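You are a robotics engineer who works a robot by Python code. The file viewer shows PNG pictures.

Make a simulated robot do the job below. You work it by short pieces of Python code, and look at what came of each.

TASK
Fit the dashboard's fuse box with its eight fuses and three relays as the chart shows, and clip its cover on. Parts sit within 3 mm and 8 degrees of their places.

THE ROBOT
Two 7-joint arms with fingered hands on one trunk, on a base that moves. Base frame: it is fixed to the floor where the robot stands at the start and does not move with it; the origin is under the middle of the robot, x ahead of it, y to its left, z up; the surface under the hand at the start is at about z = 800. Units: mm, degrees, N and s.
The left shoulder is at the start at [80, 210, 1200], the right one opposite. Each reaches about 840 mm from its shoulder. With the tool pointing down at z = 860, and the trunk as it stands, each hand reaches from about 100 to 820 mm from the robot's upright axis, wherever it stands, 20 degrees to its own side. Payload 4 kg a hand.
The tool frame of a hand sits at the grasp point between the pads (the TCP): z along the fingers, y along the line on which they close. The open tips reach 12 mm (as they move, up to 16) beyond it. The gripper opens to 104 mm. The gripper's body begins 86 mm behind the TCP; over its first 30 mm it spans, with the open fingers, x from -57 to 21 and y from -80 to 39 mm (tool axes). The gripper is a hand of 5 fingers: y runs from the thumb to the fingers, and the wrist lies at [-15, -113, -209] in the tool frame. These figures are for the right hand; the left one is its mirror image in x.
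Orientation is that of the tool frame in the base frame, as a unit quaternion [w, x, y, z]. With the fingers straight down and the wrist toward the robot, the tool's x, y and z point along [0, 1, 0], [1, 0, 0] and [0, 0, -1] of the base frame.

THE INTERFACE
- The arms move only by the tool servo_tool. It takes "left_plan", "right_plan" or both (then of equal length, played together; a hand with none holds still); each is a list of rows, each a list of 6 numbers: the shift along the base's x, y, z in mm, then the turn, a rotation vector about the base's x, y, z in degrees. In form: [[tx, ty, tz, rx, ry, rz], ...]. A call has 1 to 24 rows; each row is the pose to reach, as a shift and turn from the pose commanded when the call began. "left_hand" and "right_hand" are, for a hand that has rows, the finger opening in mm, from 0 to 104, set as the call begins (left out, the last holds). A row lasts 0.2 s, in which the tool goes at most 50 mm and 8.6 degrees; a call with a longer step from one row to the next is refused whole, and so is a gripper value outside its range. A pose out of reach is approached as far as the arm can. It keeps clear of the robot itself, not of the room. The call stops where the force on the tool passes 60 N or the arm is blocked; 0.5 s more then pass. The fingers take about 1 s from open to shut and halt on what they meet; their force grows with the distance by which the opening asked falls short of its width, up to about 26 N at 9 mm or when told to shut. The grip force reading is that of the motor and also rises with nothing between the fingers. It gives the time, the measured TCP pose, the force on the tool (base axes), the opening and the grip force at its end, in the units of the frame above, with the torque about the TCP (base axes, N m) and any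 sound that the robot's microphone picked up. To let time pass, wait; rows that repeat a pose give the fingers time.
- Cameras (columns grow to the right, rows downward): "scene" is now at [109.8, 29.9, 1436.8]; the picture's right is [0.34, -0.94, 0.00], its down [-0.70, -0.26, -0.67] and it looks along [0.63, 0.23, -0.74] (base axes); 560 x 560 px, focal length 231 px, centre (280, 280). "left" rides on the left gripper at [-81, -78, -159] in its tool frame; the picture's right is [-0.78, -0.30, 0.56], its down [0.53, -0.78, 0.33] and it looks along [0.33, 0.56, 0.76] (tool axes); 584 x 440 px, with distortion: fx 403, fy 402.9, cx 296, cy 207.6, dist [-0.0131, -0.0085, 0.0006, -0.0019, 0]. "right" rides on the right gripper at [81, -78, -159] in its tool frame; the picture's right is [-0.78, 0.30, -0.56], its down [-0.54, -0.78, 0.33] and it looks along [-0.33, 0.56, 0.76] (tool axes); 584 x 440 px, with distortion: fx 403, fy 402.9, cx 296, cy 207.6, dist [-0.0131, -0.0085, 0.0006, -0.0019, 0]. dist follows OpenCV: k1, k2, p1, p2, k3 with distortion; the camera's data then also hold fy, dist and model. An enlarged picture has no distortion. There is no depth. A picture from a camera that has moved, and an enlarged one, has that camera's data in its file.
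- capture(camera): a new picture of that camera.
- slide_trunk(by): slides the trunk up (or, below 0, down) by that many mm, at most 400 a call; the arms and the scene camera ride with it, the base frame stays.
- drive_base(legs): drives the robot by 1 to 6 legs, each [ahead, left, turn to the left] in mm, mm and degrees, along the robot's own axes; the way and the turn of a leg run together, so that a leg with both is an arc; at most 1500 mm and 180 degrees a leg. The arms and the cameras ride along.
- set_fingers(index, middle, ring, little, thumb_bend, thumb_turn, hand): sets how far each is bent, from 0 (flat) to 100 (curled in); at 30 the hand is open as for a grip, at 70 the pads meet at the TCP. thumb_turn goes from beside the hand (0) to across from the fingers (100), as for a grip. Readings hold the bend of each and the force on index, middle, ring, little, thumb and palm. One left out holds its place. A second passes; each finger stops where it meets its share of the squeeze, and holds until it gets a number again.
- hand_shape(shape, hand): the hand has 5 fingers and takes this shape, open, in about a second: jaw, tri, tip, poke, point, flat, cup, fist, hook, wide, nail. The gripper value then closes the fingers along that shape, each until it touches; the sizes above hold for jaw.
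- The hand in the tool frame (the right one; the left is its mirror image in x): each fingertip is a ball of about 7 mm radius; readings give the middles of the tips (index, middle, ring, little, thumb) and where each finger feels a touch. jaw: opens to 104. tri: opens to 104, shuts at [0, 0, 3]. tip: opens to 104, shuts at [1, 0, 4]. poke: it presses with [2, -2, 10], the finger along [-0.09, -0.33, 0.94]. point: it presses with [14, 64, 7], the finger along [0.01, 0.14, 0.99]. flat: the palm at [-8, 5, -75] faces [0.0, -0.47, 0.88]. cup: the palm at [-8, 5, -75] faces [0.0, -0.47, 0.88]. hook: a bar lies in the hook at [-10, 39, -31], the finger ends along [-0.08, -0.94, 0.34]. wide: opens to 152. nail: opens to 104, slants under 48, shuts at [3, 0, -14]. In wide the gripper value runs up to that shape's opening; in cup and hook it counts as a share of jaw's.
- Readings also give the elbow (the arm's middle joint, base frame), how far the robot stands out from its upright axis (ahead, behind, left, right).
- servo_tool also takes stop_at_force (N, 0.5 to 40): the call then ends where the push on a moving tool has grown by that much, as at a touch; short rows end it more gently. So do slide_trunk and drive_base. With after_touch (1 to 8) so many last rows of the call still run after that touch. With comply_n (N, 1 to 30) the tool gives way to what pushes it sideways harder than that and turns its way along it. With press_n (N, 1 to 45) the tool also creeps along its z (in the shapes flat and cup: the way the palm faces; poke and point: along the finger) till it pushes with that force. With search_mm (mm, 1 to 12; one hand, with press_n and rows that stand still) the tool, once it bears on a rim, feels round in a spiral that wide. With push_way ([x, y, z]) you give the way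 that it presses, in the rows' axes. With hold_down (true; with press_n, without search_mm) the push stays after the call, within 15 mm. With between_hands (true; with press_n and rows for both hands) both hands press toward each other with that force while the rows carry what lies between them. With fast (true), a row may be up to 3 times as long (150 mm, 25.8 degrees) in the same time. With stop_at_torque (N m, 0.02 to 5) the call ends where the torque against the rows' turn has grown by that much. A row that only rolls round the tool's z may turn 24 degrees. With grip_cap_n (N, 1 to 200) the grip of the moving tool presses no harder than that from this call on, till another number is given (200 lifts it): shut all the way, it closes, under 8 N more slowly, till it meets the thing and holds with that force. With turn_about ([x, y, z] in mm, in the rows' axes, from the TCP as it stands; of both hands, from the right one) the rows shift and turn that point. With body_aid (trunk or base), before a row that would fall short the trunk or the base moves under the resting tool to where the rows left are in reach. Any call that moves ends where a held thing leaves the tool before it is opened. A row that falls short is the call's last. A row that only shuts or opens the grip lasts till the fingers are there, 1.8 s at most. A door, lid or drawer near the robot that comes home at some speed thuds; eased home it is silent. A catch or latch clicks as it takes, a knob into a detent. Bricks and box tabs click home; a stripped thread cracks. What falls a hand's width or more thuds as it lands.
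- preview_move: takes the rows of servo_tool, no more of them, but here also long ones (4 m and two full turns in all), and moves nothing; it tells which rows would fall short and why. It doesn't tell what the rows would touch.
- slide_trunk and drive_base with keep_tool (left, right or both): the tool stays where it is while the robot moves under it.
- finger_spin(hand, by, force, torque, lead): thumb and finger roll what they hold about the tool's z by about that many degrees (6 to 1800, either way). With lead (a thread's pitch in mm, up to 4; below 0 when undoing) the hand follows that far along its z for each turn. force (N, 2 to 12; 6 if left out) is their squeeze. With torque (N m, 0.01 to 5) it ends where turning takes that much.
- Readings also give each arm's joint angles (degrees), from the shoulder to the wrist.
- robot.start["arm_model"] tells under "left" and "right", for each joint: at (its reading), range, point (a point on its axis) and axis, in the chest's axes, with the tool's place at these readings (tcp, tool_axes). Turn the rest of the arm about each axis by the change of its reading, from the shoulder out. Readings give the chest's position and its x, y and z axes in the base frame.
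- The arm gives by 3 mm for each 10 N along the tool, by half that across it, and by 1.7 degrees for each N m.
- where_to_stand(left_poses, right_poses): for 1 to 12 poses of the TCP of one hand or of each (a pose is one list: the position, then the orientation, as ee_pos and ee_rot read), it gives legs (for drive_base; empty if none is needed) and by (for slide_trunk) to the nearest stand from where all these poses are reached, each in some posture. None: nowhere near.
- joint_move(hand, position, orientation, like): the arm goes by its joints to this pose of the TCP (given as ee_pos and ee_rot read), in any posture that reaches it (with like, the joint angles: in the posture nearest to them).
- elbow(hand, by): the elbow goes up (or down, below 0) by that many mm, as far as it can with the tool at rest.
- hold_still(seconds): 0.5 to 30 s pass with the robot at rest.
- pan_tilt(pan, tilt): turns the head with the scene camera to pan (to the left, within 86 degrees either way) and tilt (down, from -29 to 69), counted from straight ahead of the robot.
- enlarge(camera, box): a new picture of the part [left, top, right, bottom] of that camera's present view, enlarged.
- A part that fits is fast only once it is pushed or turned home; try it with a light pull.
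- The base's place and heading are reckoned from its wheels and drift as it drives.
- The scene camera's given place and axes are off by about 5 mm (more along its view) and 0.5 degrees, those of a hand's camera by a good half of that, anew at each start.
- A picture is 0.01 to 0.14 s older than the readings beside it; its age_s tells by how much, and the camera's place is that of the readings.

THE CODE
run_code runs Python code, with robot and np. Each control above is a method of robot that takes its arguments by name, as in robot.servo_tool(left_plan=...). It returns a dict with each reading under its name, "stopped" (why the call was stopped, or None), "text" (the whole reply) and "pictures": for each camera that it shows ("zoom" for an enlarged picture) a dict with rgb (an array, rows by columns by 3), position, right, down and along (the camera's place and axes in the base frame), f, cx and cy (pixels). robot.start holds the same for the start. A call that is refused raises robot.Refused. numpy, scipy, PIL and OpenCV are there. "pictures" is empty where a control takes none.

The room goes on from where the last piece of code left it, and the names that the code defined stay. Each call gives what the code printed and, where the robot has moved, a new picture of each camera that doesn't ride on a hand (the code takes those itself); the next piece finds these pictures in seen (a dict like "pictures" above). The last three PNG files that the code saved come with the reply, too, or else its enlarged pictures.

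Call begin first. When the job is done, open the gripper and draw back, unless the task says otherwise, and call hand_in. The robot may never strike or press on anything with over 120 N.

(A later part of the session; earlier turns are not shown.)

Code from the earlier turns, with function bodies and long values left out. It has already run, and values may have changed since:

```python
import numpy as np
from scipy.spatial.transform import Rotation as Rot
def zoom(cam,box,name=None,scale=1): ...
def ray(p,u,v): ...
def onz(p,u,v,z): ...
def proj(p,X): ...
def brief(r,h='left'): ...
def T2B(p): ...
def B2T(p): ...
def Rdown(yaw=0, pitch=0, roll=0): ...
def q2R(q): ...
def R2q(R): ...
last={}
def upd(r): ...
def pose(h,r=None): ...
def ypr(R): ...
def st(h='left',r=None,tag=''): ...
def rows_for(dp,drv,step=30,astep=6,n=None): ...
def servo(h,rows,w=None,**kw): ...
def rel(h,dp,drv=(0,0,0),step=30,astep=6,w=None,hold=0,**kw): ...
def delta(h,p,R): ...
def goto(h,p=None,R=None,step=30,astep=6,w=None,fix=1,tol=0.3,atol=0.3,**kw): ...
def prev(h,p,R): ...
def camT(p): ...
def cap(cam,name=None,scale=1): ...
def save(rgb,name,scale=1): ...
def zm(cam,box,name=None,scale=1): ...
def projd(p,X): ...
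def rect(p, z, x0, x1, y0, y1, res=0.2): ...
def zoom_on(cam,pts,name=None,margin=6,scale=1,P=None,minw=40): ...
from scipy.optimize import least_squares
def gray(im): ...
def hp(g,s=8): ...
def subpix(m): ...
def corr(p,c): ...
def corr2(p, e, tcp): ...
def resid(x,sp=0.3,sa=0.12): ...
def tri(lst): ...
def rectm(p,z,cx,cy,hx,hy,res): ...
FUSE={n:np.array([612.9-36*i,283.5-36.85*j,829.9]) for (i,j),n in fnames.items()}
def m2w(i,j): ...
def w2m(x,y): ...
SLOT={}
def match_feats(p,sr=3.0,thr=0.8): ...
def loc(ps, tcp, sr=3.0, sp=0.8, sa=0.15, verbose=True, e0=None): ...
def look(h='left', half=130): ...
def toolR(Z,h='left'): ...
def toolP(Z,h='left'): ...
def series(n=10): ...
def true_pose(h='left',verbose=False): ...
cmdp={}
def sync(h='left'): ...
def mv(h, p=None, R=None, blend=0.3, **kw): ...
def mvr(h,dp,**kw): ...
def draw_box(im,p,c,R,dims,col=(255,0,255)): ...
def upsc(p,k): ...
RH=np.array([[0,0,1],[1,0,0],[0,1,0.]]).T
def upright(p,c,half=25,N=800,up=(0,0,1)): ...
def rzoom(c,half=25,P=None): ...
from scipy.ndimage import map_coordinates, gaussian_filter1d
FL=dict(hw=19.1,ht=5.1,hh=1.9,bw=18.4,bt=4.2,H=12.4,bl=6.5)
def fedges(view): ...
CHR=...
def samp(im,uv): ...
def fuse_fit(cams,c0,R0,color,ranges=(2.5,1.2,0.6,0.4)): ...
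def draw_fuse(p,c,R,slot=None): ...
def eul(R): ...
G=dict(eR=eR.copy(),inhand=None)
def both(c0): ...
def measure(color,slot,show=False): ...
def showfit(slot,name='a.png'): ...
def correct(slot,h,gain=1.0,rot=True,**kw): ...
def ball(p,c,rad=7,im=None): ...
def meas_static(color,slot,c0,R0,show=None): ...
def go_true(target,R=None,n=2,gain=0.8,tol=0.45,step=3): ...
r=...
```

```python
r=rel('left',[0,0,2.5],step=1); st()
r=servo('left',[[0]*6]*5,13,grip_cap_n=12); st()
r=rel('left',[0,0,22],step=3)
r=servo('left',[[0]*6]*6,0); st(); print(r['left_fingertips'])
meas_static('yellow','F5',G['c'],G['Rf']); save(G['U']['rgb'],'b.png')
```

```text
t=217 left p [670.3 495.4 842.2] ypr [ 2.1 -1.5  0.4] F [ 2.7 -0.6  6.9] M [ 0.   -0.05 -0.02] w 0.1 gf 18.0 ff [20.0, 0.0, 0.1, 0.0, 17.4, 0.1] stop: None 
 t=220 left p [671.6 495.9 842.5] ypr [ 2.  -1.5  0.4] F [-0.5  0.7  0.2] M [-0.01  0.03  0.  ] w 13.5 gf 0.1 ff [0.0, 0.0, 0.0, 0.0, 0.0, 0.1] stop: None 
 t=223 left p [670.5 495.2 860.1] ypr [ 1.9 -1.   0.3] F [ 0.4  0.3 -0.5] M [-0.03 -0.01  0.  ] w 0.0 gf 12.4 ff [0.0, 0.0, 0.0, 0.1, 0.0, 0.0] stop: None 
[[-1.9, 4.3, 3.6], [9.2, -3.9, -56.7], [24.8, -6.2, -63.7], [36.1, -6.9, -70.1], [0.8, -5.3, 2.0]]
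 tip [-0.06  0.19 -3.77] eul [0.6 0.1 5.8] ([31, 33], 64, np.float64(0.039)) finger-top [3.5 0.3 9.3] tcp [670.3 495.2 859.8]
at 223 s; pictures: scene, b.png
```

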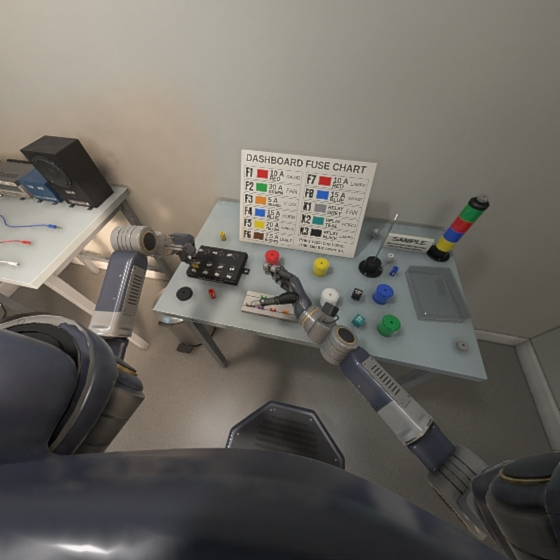

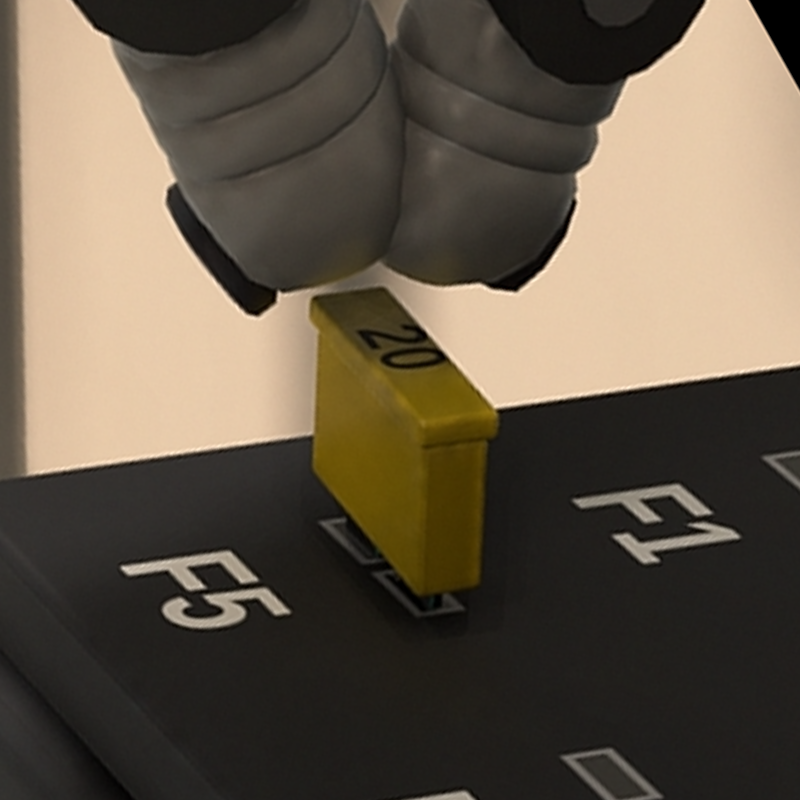

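```python
print(go_true([671.6,495.8,857],None,n=2)[0])
for k in range(7):
    r=rel('left',[0,0,-2.5],step=0.8); st(); print(r.get('left_touch'),r['left_fingertips'][0],r['left_fingertips'][4],[l for l in r['text'].split('\n') if 'sound' in l or 'click' in l]); meas_static('yellow','F5',G['c'],G['Rf'])
    if r['stopped'] or r['left_force'][2]>24 or abs(eul(G['Rf'])[1])>10: break
showfit('F5'); save(G['U']['rgb'],'b.png')
```

```text
[671.20255567 495.13333755 856.70618602]
 t=226 left p [671.  496.  854.4] ypr [ 1.9 -1.   0.3] F [-0.9  0.2  1.6] M [-0.02 -0.    0.  ] w 0.0 gf 12.0 ff [0.1, 0.0, 0.1, 0.0, 0.0, 0.0] stop: None 
None [-1.9, 4.3, 3.6] [0.8, -5.3, 2.0] []
 tip [-0.04  0.19 -3.76] eul [ 0.7 -0.1  5.8] ([31, 31], 61, np.float64(0.035)) finger-top [4.6 0.5 4.2] tcp [671.3 495.4 854.8]
 t=227 left p [672.1 495.2 854.3] ypr [ 2.  -1.   0.2] F [-0.4  1.3  3.6] M [0.04 0.01 0.03] w 0.0 gf 12.1 ff [0.0, 0.0, 0.1, 0.0, 0.1, 0.1] stop: None 
None [-1.9, 4.3, 3.6] [0.8, -5.3, 2.0] []
 tip [-0.05  0.19 -3.79] eul [0.7 0.2 5.7] ([31, 30], 61, np.float64(0.036)) finger-top [4.6 0.6 3.5] tcp [671.4 495.5 854.1]
 t=228 left p [671.9 494.5 854.4] ypr [ 2.1 -1.3  0.2] F [0.5 1.1 8.1] M [-0.01 -0.04  0.01] w 0.0 gf 12.2 ff [0.0, 0.1, 0.0, 0.0, 0.0, 0.1] stop: None 
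None [-1.9, 4.3, 3.6] [0.8, -5.3, 2.0] []
 tip [-0.17  0.14 -3.84] eul [ 1.6 -0.5  5.2] ([31, 31], 59, np.float64(0.037)) finger-top [4.7 0.2 2.9] tcp [671.2 495.2 853.4]
 t=229 left p [671.9 494.6 852. ] ypr [ 2.1 -1.4  0.3] F [ 0.4 -0.5  9.5] M [-0.03 -0.01  0.05] w 0.0 gf 11.9 ff [0.0, 0.0, 0.0, 0.0, 0.0, 0.0] stop: None 
None [-1.9, 4.3, 3.6] [0.8, -5.3, 2.0] []
 tip [-0.15  0.35 -5.74] eul [1.2 0.1 6.4] ([30, 31], 59, np.float64(0.039)) finger-top [ 4.7 -0.   2.7] tcp [671.4 494.8 851.3]
 t=230 left p [672.2 495.3 849.3] ypr [ 2.1 -1.4  0.3] F [ 0.4  0.5 10.9] M [-0.01  0.03  0.03] w 0.0 gf 11.9 ff [0.0, 0.1, 0.0, 0.0, 0.1, 0.0] stop: None 
None [-1.9, 4.3, 3.6] [0.8, -5.3, 2.0] []
 tip [-0.34  0.15 -6.69] eul [2.4 1.  1.5] ([30, 31], 58, np.float64(0.032)) finger-top [ 5.2 -0.   2.3] tcp [671.9 496.2 850. ]
 t=231 left p [672.3 495.  849. ] ypr [ 2.1 -1.5  0.4] F [-0.8  2.  13.7] M [-0.01 -0.01  0.01] w 0.0 gf 12.0 ff [0.1, 0.1, 0.0, 0.0, 0.1, 0.0] stop: None 
None [-1.9, 4.3, 3.6] [0.8, -5.3, 2.0] []
 tip [-0.32  0.17 -6.78] eul [2.  1.1 1.2] ([29, 30], 56, np.float64(0.031)) finger-top [ 5.1 -0.4  2.2] tcp [671.9 496.  849.8]
 t=232 left p [672.3 493.3 849.8] ypr [ 2.  -1.7  0.4] F [-1.3 -0.4 18. ] M [0.01 0.07 0.01] w 0.0 gf 4.6 ff [0.0, 0.0, 0.0, 0.0, 20.8, 0.0] stop: None 
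[None, None, None, None, [3.7, -1.2, 7.1]] [-2.3, 5.9, 4.4] [3.7, -3.0, 2.3] []
 tip [-0.33  0.16 -6.9 ] eul [ 3.2 -1.1  0.4] ([28, 29], 54, np.float64(0.037)) finger-top [ 7.5 -3.   1.2] tcp [671.9 494.  849.5]
at 232 s; pictures: scene, a.png, b.png
```

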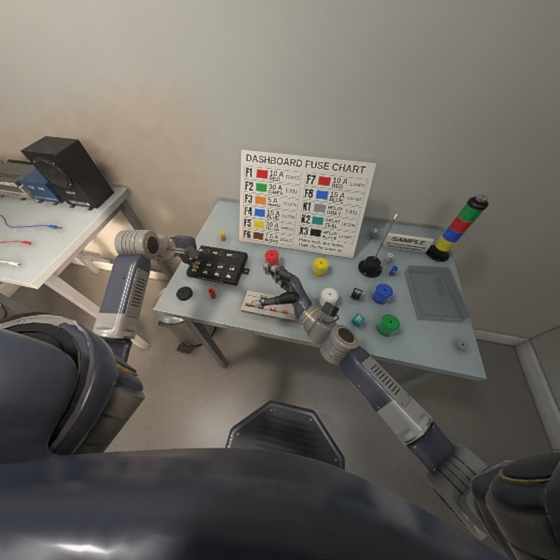

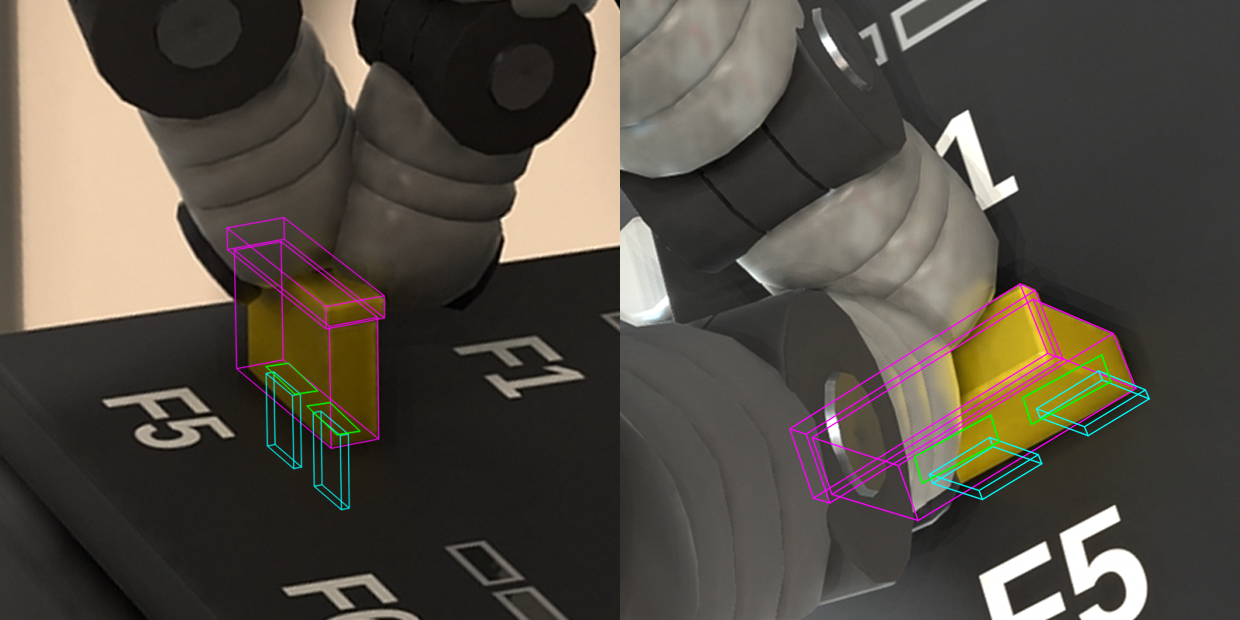

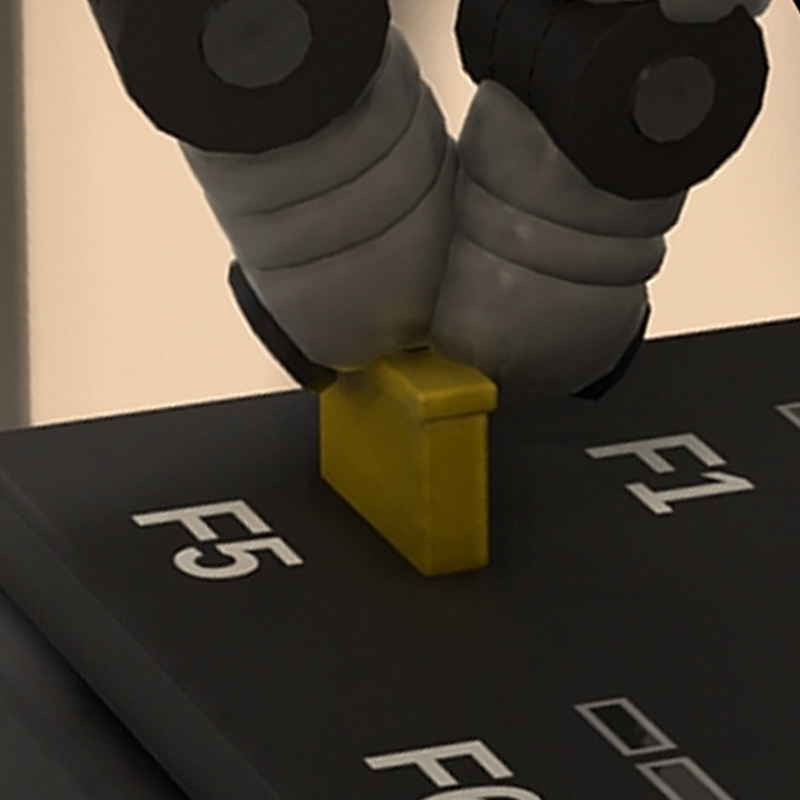

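```python
r=rel('left',[0,0,26],step=3); r=servo('left',[[0]*6]*4,13); sync('left')
meas_static('yellow','F5',SLOT['F5'].copy(),np.eye(3),show='a.png')
RVIEW=np.array([585,240,935.]); RPARK=np.array([520,-130,975.])
def fuse_fit1(p,c0,color,sz=0.01):
    # left view only, upright fuse standing free; full outline
    ch=np.array(CHR[color.rstrip('12')])-1/3; c=np.array(c0,float)
    P,T=fedges('left'); a,b,H=FL['ht']/2,FL['hw']/2,FL['H']
    P=np.r_[P,[[x,b,H] for x in np.linspace(-1.7,1.7,6)]]; T=np.r_[T,[[1,0,0]]*6]
    for rg in (3.5,1.5,0.6,0.4):
        X=P+c; uv=projd(p,X); t2=projd(p,X+0.1*T)-uv
        n=np.stack([t2[:,1],-t2[:,0]],1); n/=np.linalg.norm(n,axis=1)[:,None]
        n*=np.sign(((uv-projd(p,c+[0,0,7.]))*n).sum(1))[:,None]
        k=p['f']/((c-p['position'])@p['along']); ts=np.arange(-rg-.5,rg+.5,0.05)
        col=gaussian_filter1d(samp(p['rgb'],uv[:,None]+n[:,None]*ts[None,:,None]*k),1.2,axis=1)
        fz=np.clip(((col+2)/(col+2).sum(-1,keepdims=True)-1/3)@ch/(ch@ch),0,1)
        g=np.linalg.norm(np.gradient(col,axis=1),axis=-1)
        dz=np.zeros_like(fz); dz[:,7:-7]=np.clip(fz[:,:-14]-fz[:,14:],0,1)
        j=(np.sqrt(g)*dz**2).argmax(1); ok=dz[np.arange(len(j)),j]>0.25
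        tg=(uv+n*ts[j][:,None]*k)[ok]
        so=least_squares(lambda x:np.r_[((projd(p,P[ok]+x)-tg)*n[ok]).sum(1)/k/0.08,(x[2]-c0[2])/(sz if rg<1 else 0.01)],c,loss='cauchy',f_scale=max(1,2*rg)); c=so.x
    return c,int((np.abs(so.fun[:-1])*0.08<0.2).sum())
ZH=818.3
def see_in_holder(color,show=None):
    Z=upsc(look('left',55),1.4); f=FUSE[color].copy(); f[2]=ZH
    c,n=fuse_fit1(Z,f,color); c2,n2=fuse_fit1(Z,c,color,sz=5)
    pt=toolP(Z); pm=pose('left')[0]
    print(' fuse',c.round(1),n,'free z',c2.round(1),n2,'tcp cam',pt.round(1),'read',pm.round(1),'rel',(c-pt).round(1))
    if show: save(draw_fuse(Z,c,np.eye(3)),show)
    return c-pt,(pt[2]+pm[2])/2,n
RG=Rdown(2,-1.5)
def over_fuse(color):
    f=FUSE[color]
    mv('left',[cmdp['left'][0][0],cmdp['left'][0][1],max(885,cmdp['left'][0][2])],step=10)
    sync('right'); mv('right',RPARK,RH,step=35)
    mv('left',[f[0]-0.5,f[1],880],RG,step=25,w=14)
    mv('left',[f[0]-0.5,f[1],846],RG,step=8); upd(robot.hold_still(seconds=0.5))
over_fuse('brown'); st()
see_in_holder('brown','b.png')
```

```text
tip [ 0.01 -0.03 -7.02] eul [-0.  -0.2 -0.6] ([35, 33], 68, np.float64(0.037)) finger-top [13.2  0.5 17.4] tcp [671.7 495.6 865.7]
off by [ 17.   89.3 -11.5]
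 t=245 left p [575.4 284.  844.6] ypr [ 1.7 -1.7  0.2] F [0.6 0.2 0.1] M [-0.04  0.01  0.  ] w 12.0 gf 0.0 ff [0.1, 0.0, 0.1, 0.0, 0.0, 0.0] stop: None 
 fuse [575.3 282.6 818.3] 25 free z [578.  284.9 812.7] 27 tcp cam [576.  283.7 844.7] read [575.4 284.  844.6] rel [ -0.7  -1.1 -26.4]
at 245 s; pictures: scene, a.png, b.png
```

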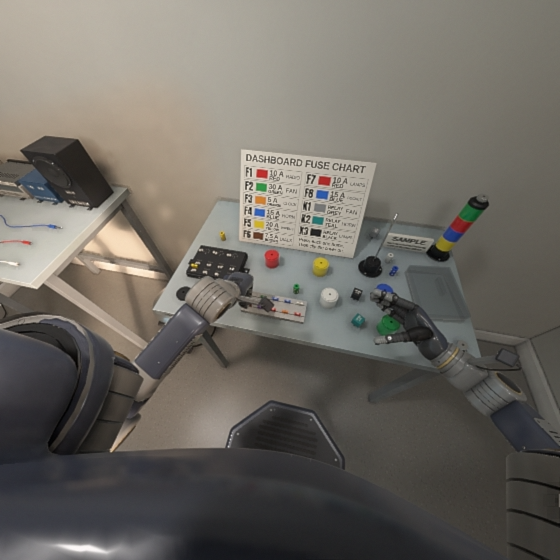

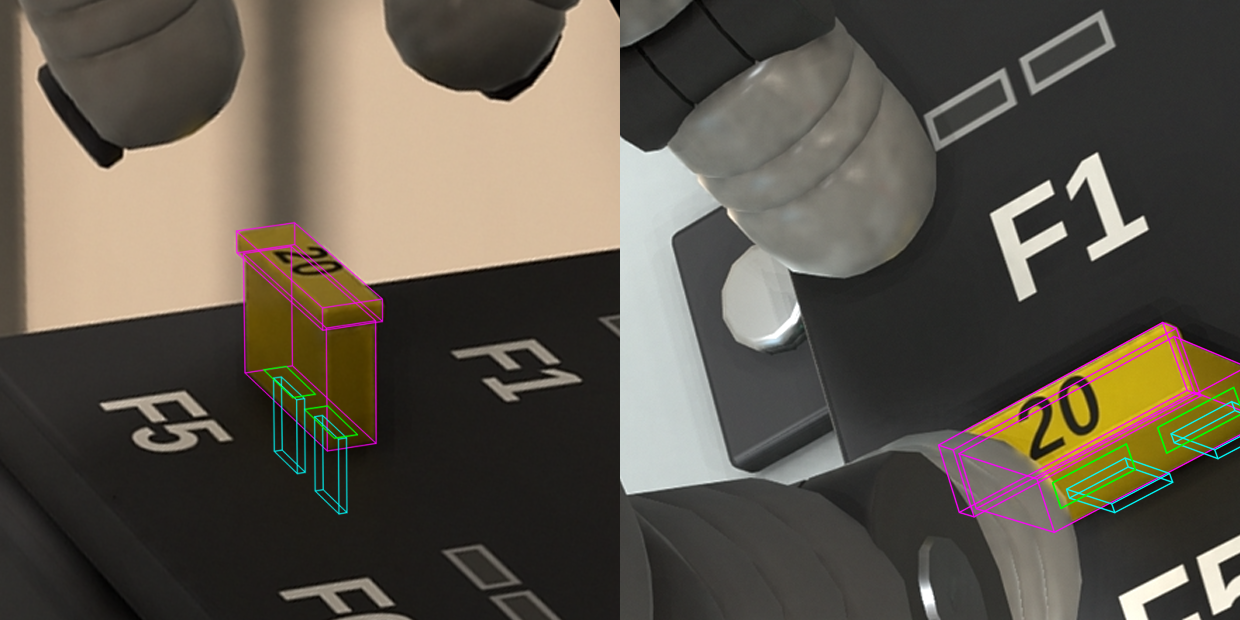

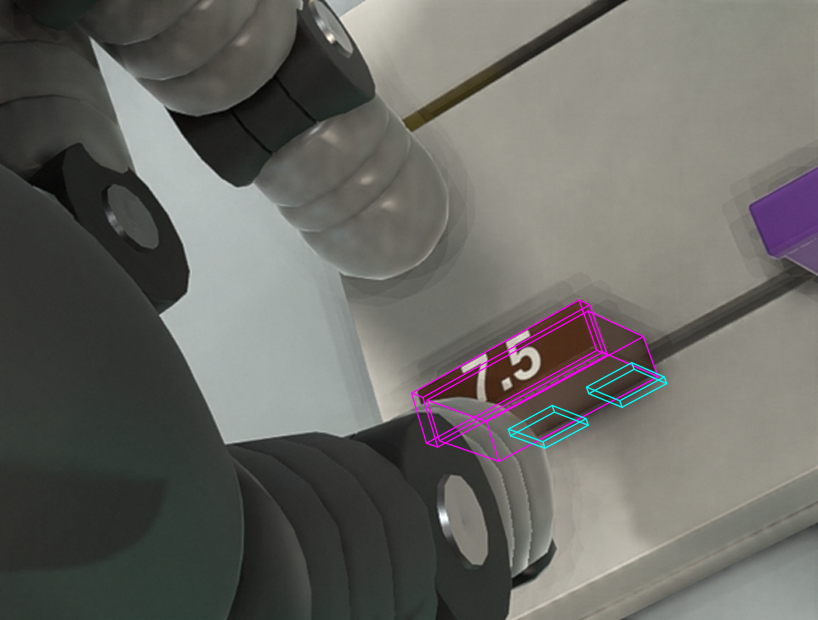

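```python
st('right'); print(last['right_joint angles'],B2T(last['right_elbow']))
print(prev('right',[520,-130,975],RH))
print(prev('right',[560,-100,1000],Rot.from_euler('z',-15,degrees=True).as_matrix()@RH))
ZH=817.5
def descend_pick(color,zt=828.6):
    d,z,n=see_in_holder(color)
    rel('left',[d[0]-0.4,d[1]+0.4,833-z],step=3)
    for k in range(5):
        d,z,n=see_in_holder(color)
        ex=np.array([d[0]-0.4,d[1]+0.4,zt-z])
        if abs(ex[0])<0.7 and abs(ex[1])<0.9 and abs(ex[2])<0.8: break
        r=rel('left',ex*[0.8,0.8,0.9],step=1,stop_at_force=3)
    st(); see_in_holder(color,'a.png')
def grip_lift(color):
    r=servo('left',[[0]*6]*6,0,grip_cap_n=6); st(); print(r['left_fingertips'][0],r['left_fingertips'][4],r.get('left_touch'))
    ff=r['left_finger forces']
    if min(ff[0],ff[4])<3 or r['left_force'][2]>4: print('BAD GRIP'); return False
    r=rel('left',[0,0,12],step=2); sync('left')
    r=mv('left',[cmdp['left'][0][0],cmdp['left'][0][1],885],step=10); st()
    ff=r['left_finger forces']
    return min(ff[0],ff[4])>3
descend_pick('brown')
```

```text
t=245 right p [537.2 -41.  963.4] ypr [ 0.4  0.2 89.9] F [-0.4  1.1 -0.6] M [ 0.01 -0.    0.01] w 103.5 gf 0.1 ff [0.1, 0.0, 0.0, 0.1, 0.0, 0.1] stop: None 
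[106.6, 57.6, -128.1, 104.2, 163.4, -40.7, -34.7] [ 160.97745745 -351.41967531 1049.3       ]
right hand would fall short: row 1, 2, 3, 4 (row 1: joint 1, 5 at its end (1 is at the shoulder); short by 12.0 mm and 0.0 degrees; another posture of the arm reaches the last pose; with body_aid the robot looks for a place from which the rows are in reach)
right fingertips at the last pose, as now bent (base frame): [[590.0, 52.0, 983.0], [591.0, 54.0, 966.0], [592.0, 50.0, 949.0], [596.0, 31.0, 933.0], [479.0, 16.0, 976.0]]
right hand would fall short: row 1, 2, 3 (row 1: joint 1, 5 at its end (1 is at the shoulder); short by 23.0 mm and 5.0 degrees; another posture of the arm reaches the last pose; with body_aid the robot looks for a place from which the rows are in reach)
right fingertips at the last pose, as now bent (base frame): [[623.0, 78.0, 1008.0], [624.0, 79.0, 991.0], [624.0, 75.0, 974.0], [623.0, 56.0, 958.0], [506.0, 72.0, 1001.0]]
 fuse [575.7 282.9 817.5] 23 free z [578.1 284.9 812.6] 27 tcp cam [576.  283.7 844.7] read [575.4 284.  844.6] rel [ -0.3  -0.8 -27.2]
 fuse [577.1 283.5 817.5] 27 free z [579.3 285.3 813.3] 35 tcp cam [575.4 283.2 833.6] read [574.6 282.9 832.4] rel [  1.7   0.2 -16.1]
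 fuse [575.8 283.4 817.5] 28 free z [578.5 285.8 812.3] 36 tcp cam [575.5 282.4 829.5] read [574.8 281.7 829.4] rel [  0.3   1.  -12. ]
 fuse [576.1 284.2 817.5] 30 free z [577.8 285.7 814.3] 36 tcp cam [575.3 283.8 829.5] read [577.2 284.1 828.6] rel [  0.7   0.4 -12. ]
 t=249 left p [577.2 284.1 828.6] ypr [ 1.7 -1.7  0.2] F [-0.   0.5  0.1] M [-0.01 -0.03  0.01] w 12.0 gf 0.0 ff [0.0, 0.1, 0.0, 0.0, 0.0, 0.1] stop: None 
 fuse [576.1 284.2 817.5] 31 free z [577.9 285.8 814.1] 38 tcp cam [575.3 283.8 829.5] read [577.2 284.1 828.6] rel [  0.7   0.4 -12. ]
at 249 s; pictures: scene, a.png
```

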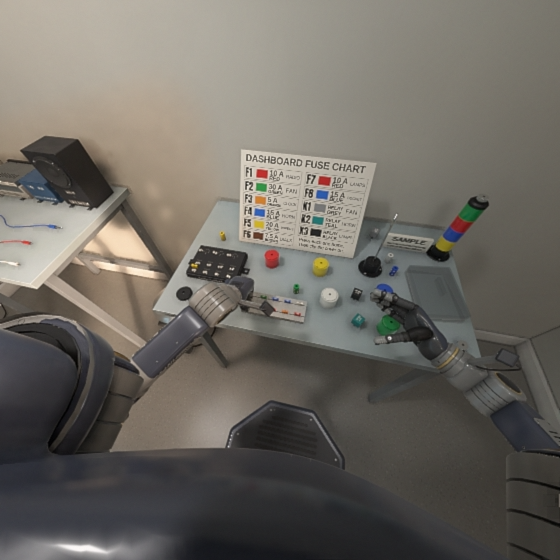

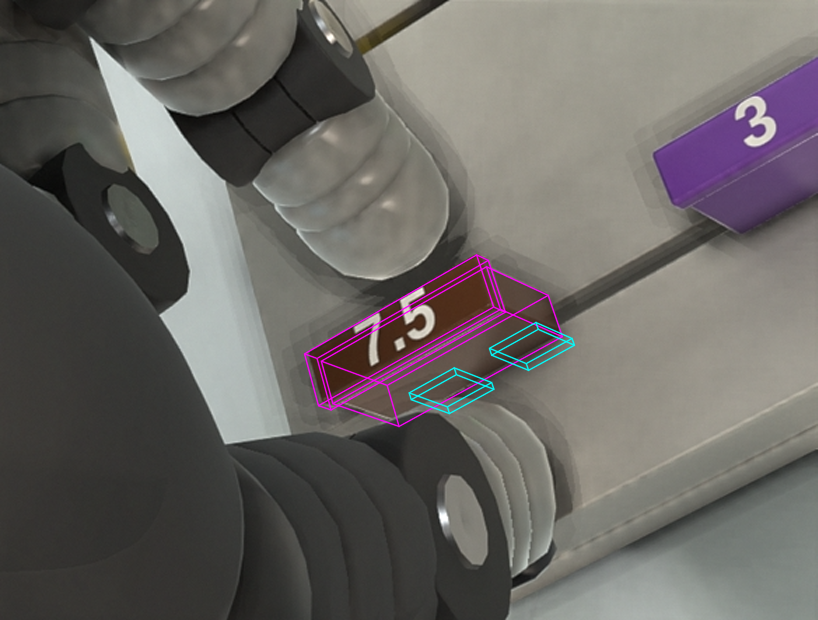

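```python
RPARK=np.array([540,-40,965.])
rel('left',[0,0.3,-0.5])
ok=grip_lift('brown'); print(ok)
def to_slot(color,slot):
    s_=SLOT[slot]
    mv('left',[s_[0]-0.8,s_[1],885],RG,step=20)
    sync('right'); mv('right',RVIEW,RH,step=35)
    mv('left',[s_[0]-0.8,s_[1],860],RG,step=6); upd(robot.hold_still(seconds=0.7)); st()
    G['inhand']=(np.array([-0.3,0.7,9.3]),RG.T.copy())
    measure(color,slot); measure(color,slot,show='a.png')
if ok: to_slot('brown','F6')
```

```text
t=251 left p [577.2 284.1 828.7] ypr [ 1.7 -1.7  0.2] F [ 1.1 -0.5 -0.2] M [ 0.02  0.   -0.02] w 1.7 gf 6.1 ff [5.7, 0.2, 0.1, 0.0, 5.6, 0.1] stop: None 
[-1.1, 7.7, 3.5] [-0.3, -7.6, 2.5] [[-0.4, 2.8, 3.6], None, None, None, [0.3, -2.3, 3.5]]
 t=255 left p [575.9 284.8 886.5] ypr [ 1.7 -1.7  0.2] F [-0.1  0.  -0.6] M [-0.    0.02 -0.01] w 1.7 gf 6.5 ff [5.5, 0.0, 0.0, 0.0, 5.6, 0.0] stop: None 
True
 t=263 left p [670.  454.9 861.4] ypr [ 2.1 -1.5 -0.2] F [ 0.6  0.2 -0.2] M [ 0.02 -0.03  0.  ] w 0.0 gf 5.9 ff [5.7, 0.0, 0.0, 0.0, 5.7, 0.0] stop: None 
 tip [-1.35 -0.29  9.73] eul [-3.6  2.1 -0.3] ([36, 34], 64, np.float64(0.043)) inhand [-0.25 -0.26 12.62] tcp [670.  454.8 860.8]
 tip [-1.48 -0.25  9.85] eul [-2.9  2.2  0.1] ([36, 34], 60, np.float64(0.044)) inhand [-0.26 -0.39 12.5 ] tcp [670.  454.8 860.8]
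at 263 s; pictures: scene, a.png
```

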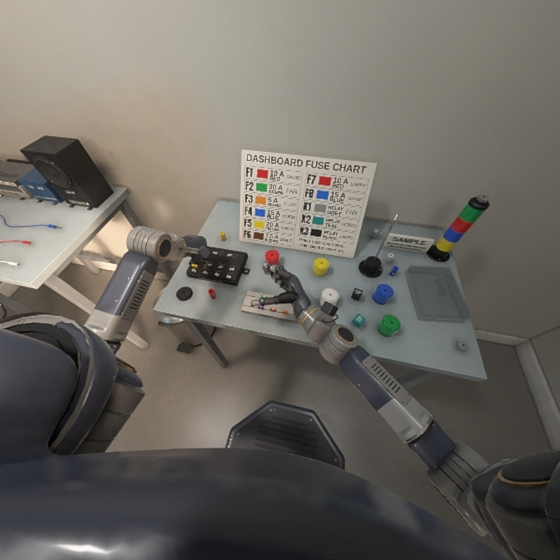

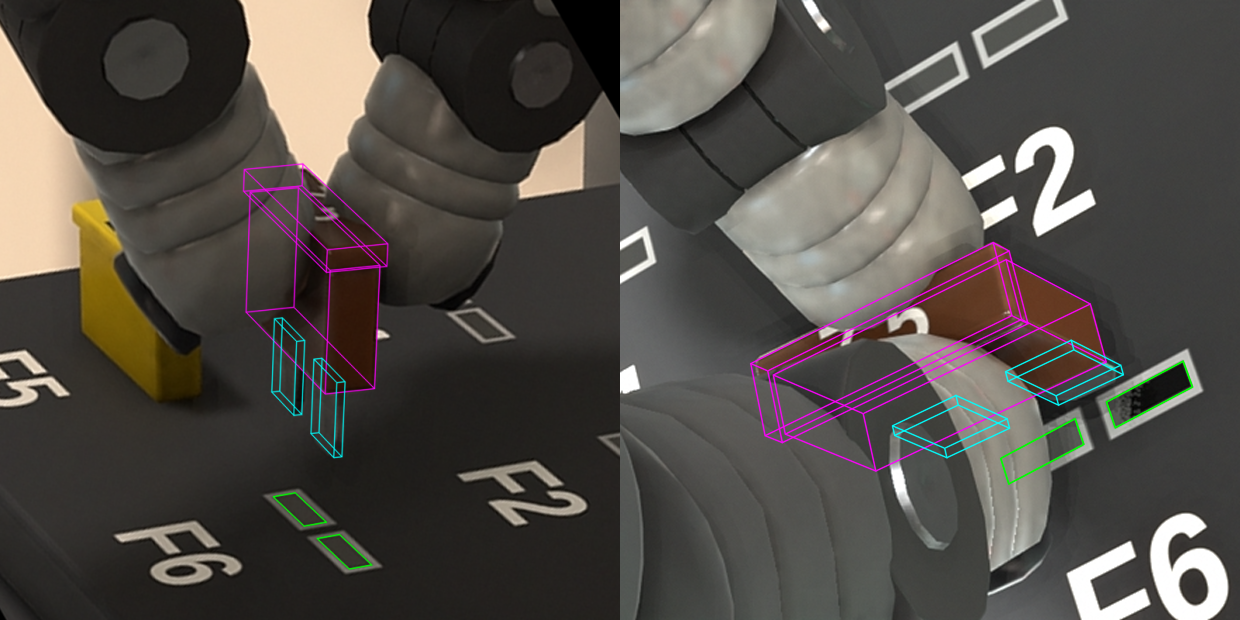

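```python
def Fz(r=None): return (r or last)['left_force'][2]
def align(color,slot):
    correct(slot,4.0); measure(color,slot)
    for k in range(8):
        t=G['tip']; e=np.abs(eul(G['Rf']))
        if abs(t[0])<0.35 and abs(t[1])<0.4 and t[2]<2.2 and e.max()<2.5: return True
        correct(slot,1.4,0.75,rot=e.max()>1.5); measure(color,slot)
    return False
def push_in(color,slot,depth=3.0):
    r=rel('left',[0,0,-(G['tip'][2]+2.0)],step=0.75,stop_at_force=3); st(); measure(color,slot)
    for k in range(7):
        t=G['tip']; e=eul(G['Rf'])
        if abs(t[0])>0.6 or abs(t[1])>0.7 or np.abs(e).max()>9: print('OFF'); return False
        if t[2]<-depth or G['pt'][2]<842.6 or Fz()>13: break
        if t[2]<-0.9 and last['left_finger_force']<9:
            servo('left',[[0]*6]*3,0,grip_cap_n=11); measure(color,slot); e=eul(G['Rf'])
        lat=[np.clip(-0.12*e[1],-.8,.8),np.clip(0.12*e[2],-.8,.8)] if t[2]<-0.9 else [0,0]
        r=rel('left',[lat[0],lat[1],-2.2],step=0.7); st(); measure(color,slot)
    return G['tip'][2]<-1.8
def release(color,slot):
    f=max(0,Fz()-3); 
    if f>0: rel('left',[0,0,min(3,0.35*f)],step=1)
    r=servo('left',[[0]*6]*5,13,grip_cap_n=12)
    p,_,_=true_pose(); top=G['c'][2]+12.4
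    rel('left',[0,0,top+16-p[2]],step=3); sync('left')
    meas_static(color,slot,G['c'],G['Rf'])
ok=align('brown','F6'); print(ok)
if ok:
    ok=push_in('brown','F6'); print(ok)
showfit('F6'); save(G['U']['rgb'],'b.png')
```

```text
tip [-0.02  1.19  3.93] eul [-0.6  0.4 -0.2] ([36, 34], 62, np.float64(0.045)) inhand [-0.28 -0.32 12.55] tcp [670.8 456.3 855. ]
 tip [ 0.62 -0.28  1.71] eul [-0.8 -0.  -0.2] ([36, 33], 65, np.float64(0.041)) inhand [-0.22 -0.19 12.68] tcp [671.3 454.8 852.9]
 tip [ 0.55 -0.36  1.67] eul [-0.8  0.3 -0.4] ([36, 33], 63, np.float64(0.043)) inhand [-0.25 -0.26 12.65] tcp [671.3 454.8 852.8]
 tip [0.18 0.08 1.06] eul [-0.2  1.2 -0.3] ([36, 33], 63, np.float64(0.044)) inhand [-0.32 -0.49 12.47] tcp [671.3 455.3 852. ]
True
 t=267 left p [670.1 454.8 848.4] ypr [ 4.9 -3.3 -0.4] F [ 0.8 -0.2  0.5] M [ 0.04 -0.    0.01] w 0.0 gf 5.9 ff [5.7, 0.1, 0.0, 0.0, 5.3, 0.0] stop: None 
 tip [0.26 0.13 0.2 ] eul [-0.3 -0.3  1.1] ([37, 34], 66, np.float64(0.043)) inhand [-0.12  0.12 10.45] tcp [670.7 454.9 849.1]
 t=268 left p [669.2 454.9 848.3] ypr [ 4.9 -3.5 -0.4] F [ 1.2 -0.5  2.8] M [ 0.   -0.02 -0.02] w 0.0 gf 5.9 ff [6.5, 0.1, 0.1, 0.0, 5.6, 0.0] stop: None 
 tip [ 0.26  0.17 -0.82] eul [-0.1 -2.  -0.5] ([37, 34], 68, np.float64(0.043)) inhand [-0.15  0.88  9.73] tcp [669.8 455.1 847.3]
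 t=269 left p [671.1 454.2 846.9] ypr [ 4.9 -3.6 -0.4] F [0.4 0.3 4. ] M [-0.03  0.02 -0.03] w 0.0 gf 5.6 ff [6.1, 0.1, 0.0, 0.1, 6.2, 0.0] stop: None 
 tip [ 0.34  0.2  -1.01] eul [-0.3  1.4  1.9] ([37, 34], 67, np.float64(0.041)) inhand [0.19 0.31 9.32] tcp [670.9 454.6 846.8]
 tip [ 0.36  0.32 -1.16] eul [-0.2  2.4  1.9] ([37, 34], 69, np.float64(0.041)) inhand [-0.36  0.61  8.82] tcp [670.7 455.2 846.1]
 t=270 left p [669.4 454.7 846. ] ypr [ 4.7 -3.7 -0.3] F [-0.4 -1.2  4.9] M [-0.01 -0.01 -0.03] w 2.9 gf 11.0 ff [11.8, 0.0, 0.0, 0.1, 11.4, 0.1] stop: None 
 tip [ 0.29  0.2  -1.4 ] eul [-0.3  0.5  0.9] ([37, 34], 68, np.float64(0.05)) inhand [-0.17  0.87  8.17] tcp [670.2 455.  845.2]
 t=271 left p [669.4 455.4 844.8] ypr [ 4.7 -3.7 -0.3] F [-0.1 -0.5  7.7] M [0.01 0.03 0.  ] w 3.0 gf 10.9 ff [12.0, 0.0, 0.0, 0.0, 12.2, 0.0] stop: None 
 tip [ 0.35  0.33 -2.52] eul [-0.3  1.2  0.4] ([37, 34], 70, np.float64(0.043)) inhand [-0.23  0.78  7.92] tcp [670.4 455.2 843.8]
 t=273 left p [670.3 455.  842.9] ypr [ 4.9 -3.8 -0.3] F [-0.4 -0.2 10.1] M [-0.   -0.01 -0.02] w 2.9 gf 11.1 ff [12.2, 0.0, 0.0, 0.0, 12.6, 0.0] stop: None 
 tip [ 0.09  0.17 -3.29] eul [-0.2  1.9  1.3] ([36, 34], 67, np.float64(0.026)) inhand [-0.23  0.6   7.31] tcp [670.4 455.  842.5]
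True
at 273 s; pictures: scene, a.png, b.png
```

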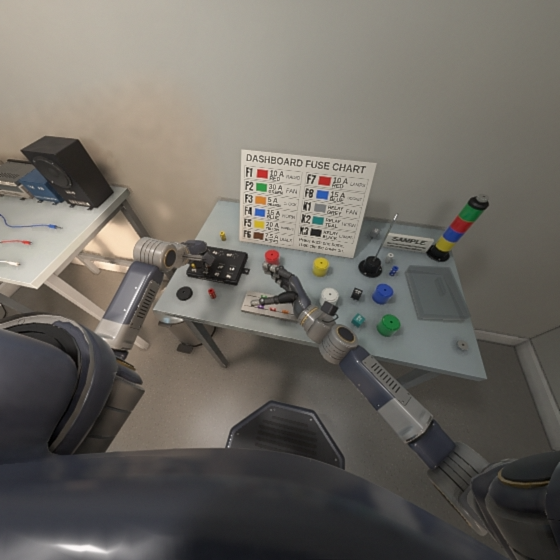

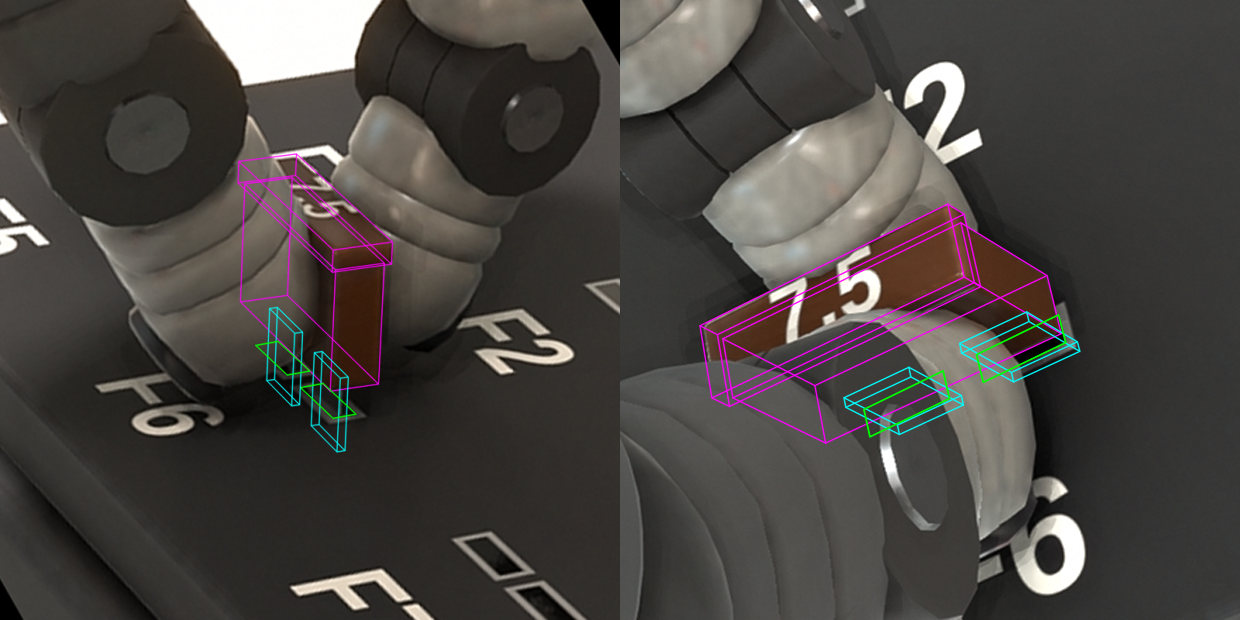

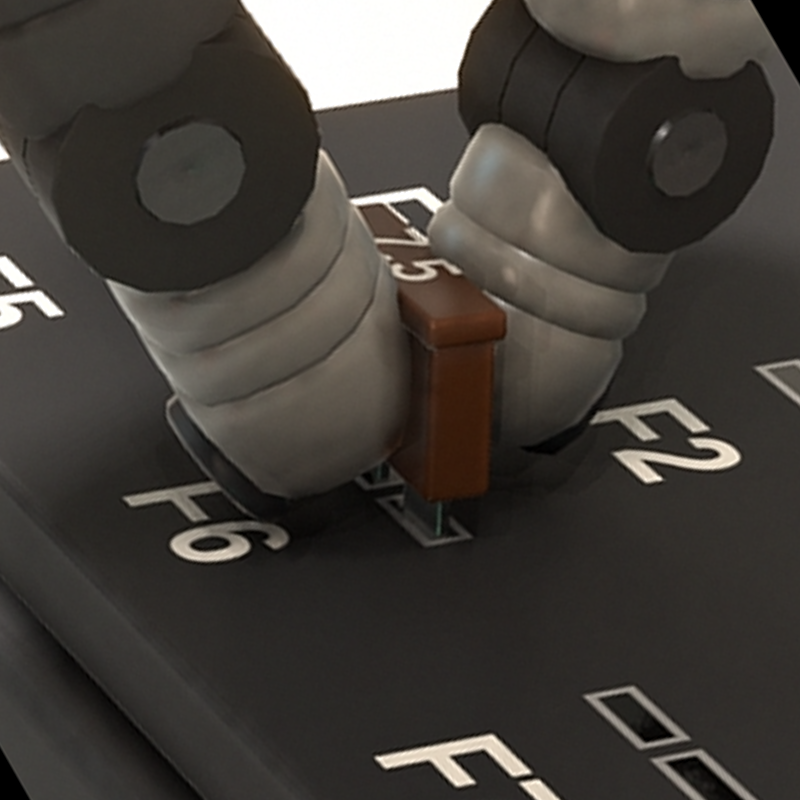

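```python
RV=Rdown(2,-1.2)
def vpress(color,slot):
    r=servo('left',[[0]*6]*6,0,grip_cap_n=12); ft=np.array(r['left_fingertips']); print(ft[0],ft[4])
    mid=(ft[0]+ft[4])/2; top=G['c']+G['Rf']@[0,0,12.4]; s_=SLOT[slot]
    e=eul(G['Rf'])
    tgt=np.array([(top[0]+s_[0])/2-mid[1]-0.2,s_[1]-mid[0]+np.clip(0.1*e[2],-1,1),top[2]+10])
    p,_=go_true(tgt,RV,n=3,tol=0.5); print('at',(p-tgt).round(1))
    for k in range(9):
        r=rel('left',[0,0,-2.3],step=0.8); st(); meas_static(color,slot,G['c'],G['Rf'])
        e=eul(G['Rf'])
        if r['stopped'] or Fz()>19 or abs(e[1])>10: break
        if G['tip'][2]<-6.55 and Fz()>12: break
    rel('left',[0,0,24],step=3); servo('left',[[0]*6]*4,13); sync('left')
    meas_static(color,slot,G['c'],np.eye(3)); meas_static(color,slot,G['c'],G['Rf'])
    return G['tip'][2]<-6.6
release('brown','F6')
print(vpress('brown','F6')); showfit('F6')
```

```text
tip [ 0.01  0.2  -3.27] eul [-0.   0.3  1. ] ([37, 34], 70, np.float64(0.011)) finger-top [12.2  0.4 11.7] tcp [670.1 455.4 862.7]
[-2.9 -2.8  1.9] [ 7.5 -2.4  0.9]
at [ 0.2 -0.  -0.3]
 t=284 left p [673.1 451.7 856.9] ypr [ 2.  -1.1 -0.4] F [-0.4 -0.1  2.5] M [ 0.02  0.03 -0.03] w 0.0 gf 11.7 ff [0.0, 0.0, 0.0, 0.1, 0.0, 0.1] stop: None 
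 tip [-0.2   0.39 -3.11] eul [ 2.9 -2.6  2.4] ([26, 31], 54, np.float64(0.054)) finger-top [ 4.3 -3.4  4.7] tcp [673.2 452.3 855.6]
 t=285 left p [673.3 452.2 856.5] ypr [ 2.  -1.2 -0.3] F [-0.6 -1.2  6.6] M [ 0.05 -0.01  0.03] w 0.0 gf 12.0 ff [0.0, 0.1, 0.0, 0.0, 10.1, 0.0] stop: None 
 tip [-0.29  0.39 -3.16] eul [ 3.3 -1.4  1.6] ([25, 29], 49, np.float64(0.051)) finger-top [ 4.4 -3.4  4.1] tcp [673.6 452.6 854.9]
 t=286 left p [673.5 452.1 856.1] ypr [ 2.1 -1.4 -0.2] F [-0.9  1.  10.4] M [0.06 0.08 0.  ] w 0.0 gf 12.2 ff [0.0, 0.0, 0.0, 0.1, 13.2, 0.0] stop: None 
 tip [-0.03  0.57 -3.23] eul [ 2.  -1.4  1.4] ([25, 27], 50, np.float64(0.043)) finger-top [ 4.3 -3.7  3.8] tcp [673.7 452.5 854.5]
 t=287 left p [674.5 453.6 854.9] ypr [ 2.1 -1.3 -0.1] F [-0.5  2.  10.1] M [0.03 0.05 0.02] w 0.0 gf 11.8 ff [0.0, 0.0, 0.1, 0.0, 12.4, 0.0] stop: None 
 tip [-0.01  0.43 -3.89] eul [ 1.8 -0.5 -3.3] ([24, 25], 46, np.float64(0.038)) finger-top [ 4.2 -3.7  3.3] tcp [673.8 453.9 853.4]
 t=288 left p [673.2 453.  852.3] ypr [ 2.1 -1.3 -0.1] F [-0.2  1.  10.2] M [0.07 0.04 0.  ] w 0.0 gf 11.9 ff [0.0, 0.0, 0.1, 0.0, 12.2, 0.0] stop: None 
 tip [-0.32  0.14 -6.11] eul [ 4.9 -1.9 -2.7] ([24, 25], 37, np.float64(0.058)) finger-top [ 4.7 -3.5  3.3] tcp [673.6 453.6 851.1]
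 t=288 left p [673.4 452.5 851.8] ypr [ 2.1 -1.4  0. ] F [-1.8  0.7 15.4] M [0.07 0.06 0.01] w 0.0 gf 11.8 ff [0.0, 0.0, 0.1, 0.1, 17.5, 0.0] stop: None 
 tip [-3.08 -0.83 -6.38] eul [32.6 -8.1  0.8] ([24, 26], 33, np.float64(0.075)) finger-top [ 9.2 -0.6  3.3] tcp [673.9 453.1 850.6]
 t=289 left p [673.2 452.6 850.6] ypr [ 2.1 -1.5  0.1] F [-2.1 -0.5 19.8] M [0.07 0.09 0.05] w 0.0 gf 12.3 ff [0.0, 0.1, 0.1, 0.0, 21.0, 0.1] stop: None 
 tip [-3.06 -0.64 -6.24] eul [32.  -9.7  2.5] ([23, 25], 32, np.float64(0.065)) finger-top [ 9.2 -0.4  2.9] tcp [673.8 452.8 850.3]
 tip [ 0.08  0.28 -7.03] eul [ 0.1 -0.3 -0.5] ([31, 34], 59, np.float64(0.032)) finger-top [15.2 -2.9 15.4] tcp [673.4 453.2 863.7]
 tip [ 0.04  0.27 -7.  ] eul [ 0.2 -0.3 -0.5] ([31, 34], 63, np.float64(0.046)) finger-top [15.2 -2.8 15.3] tcp [673.4 453.2 863.7]
True
at 293 s; pictures: scene, a.png
```

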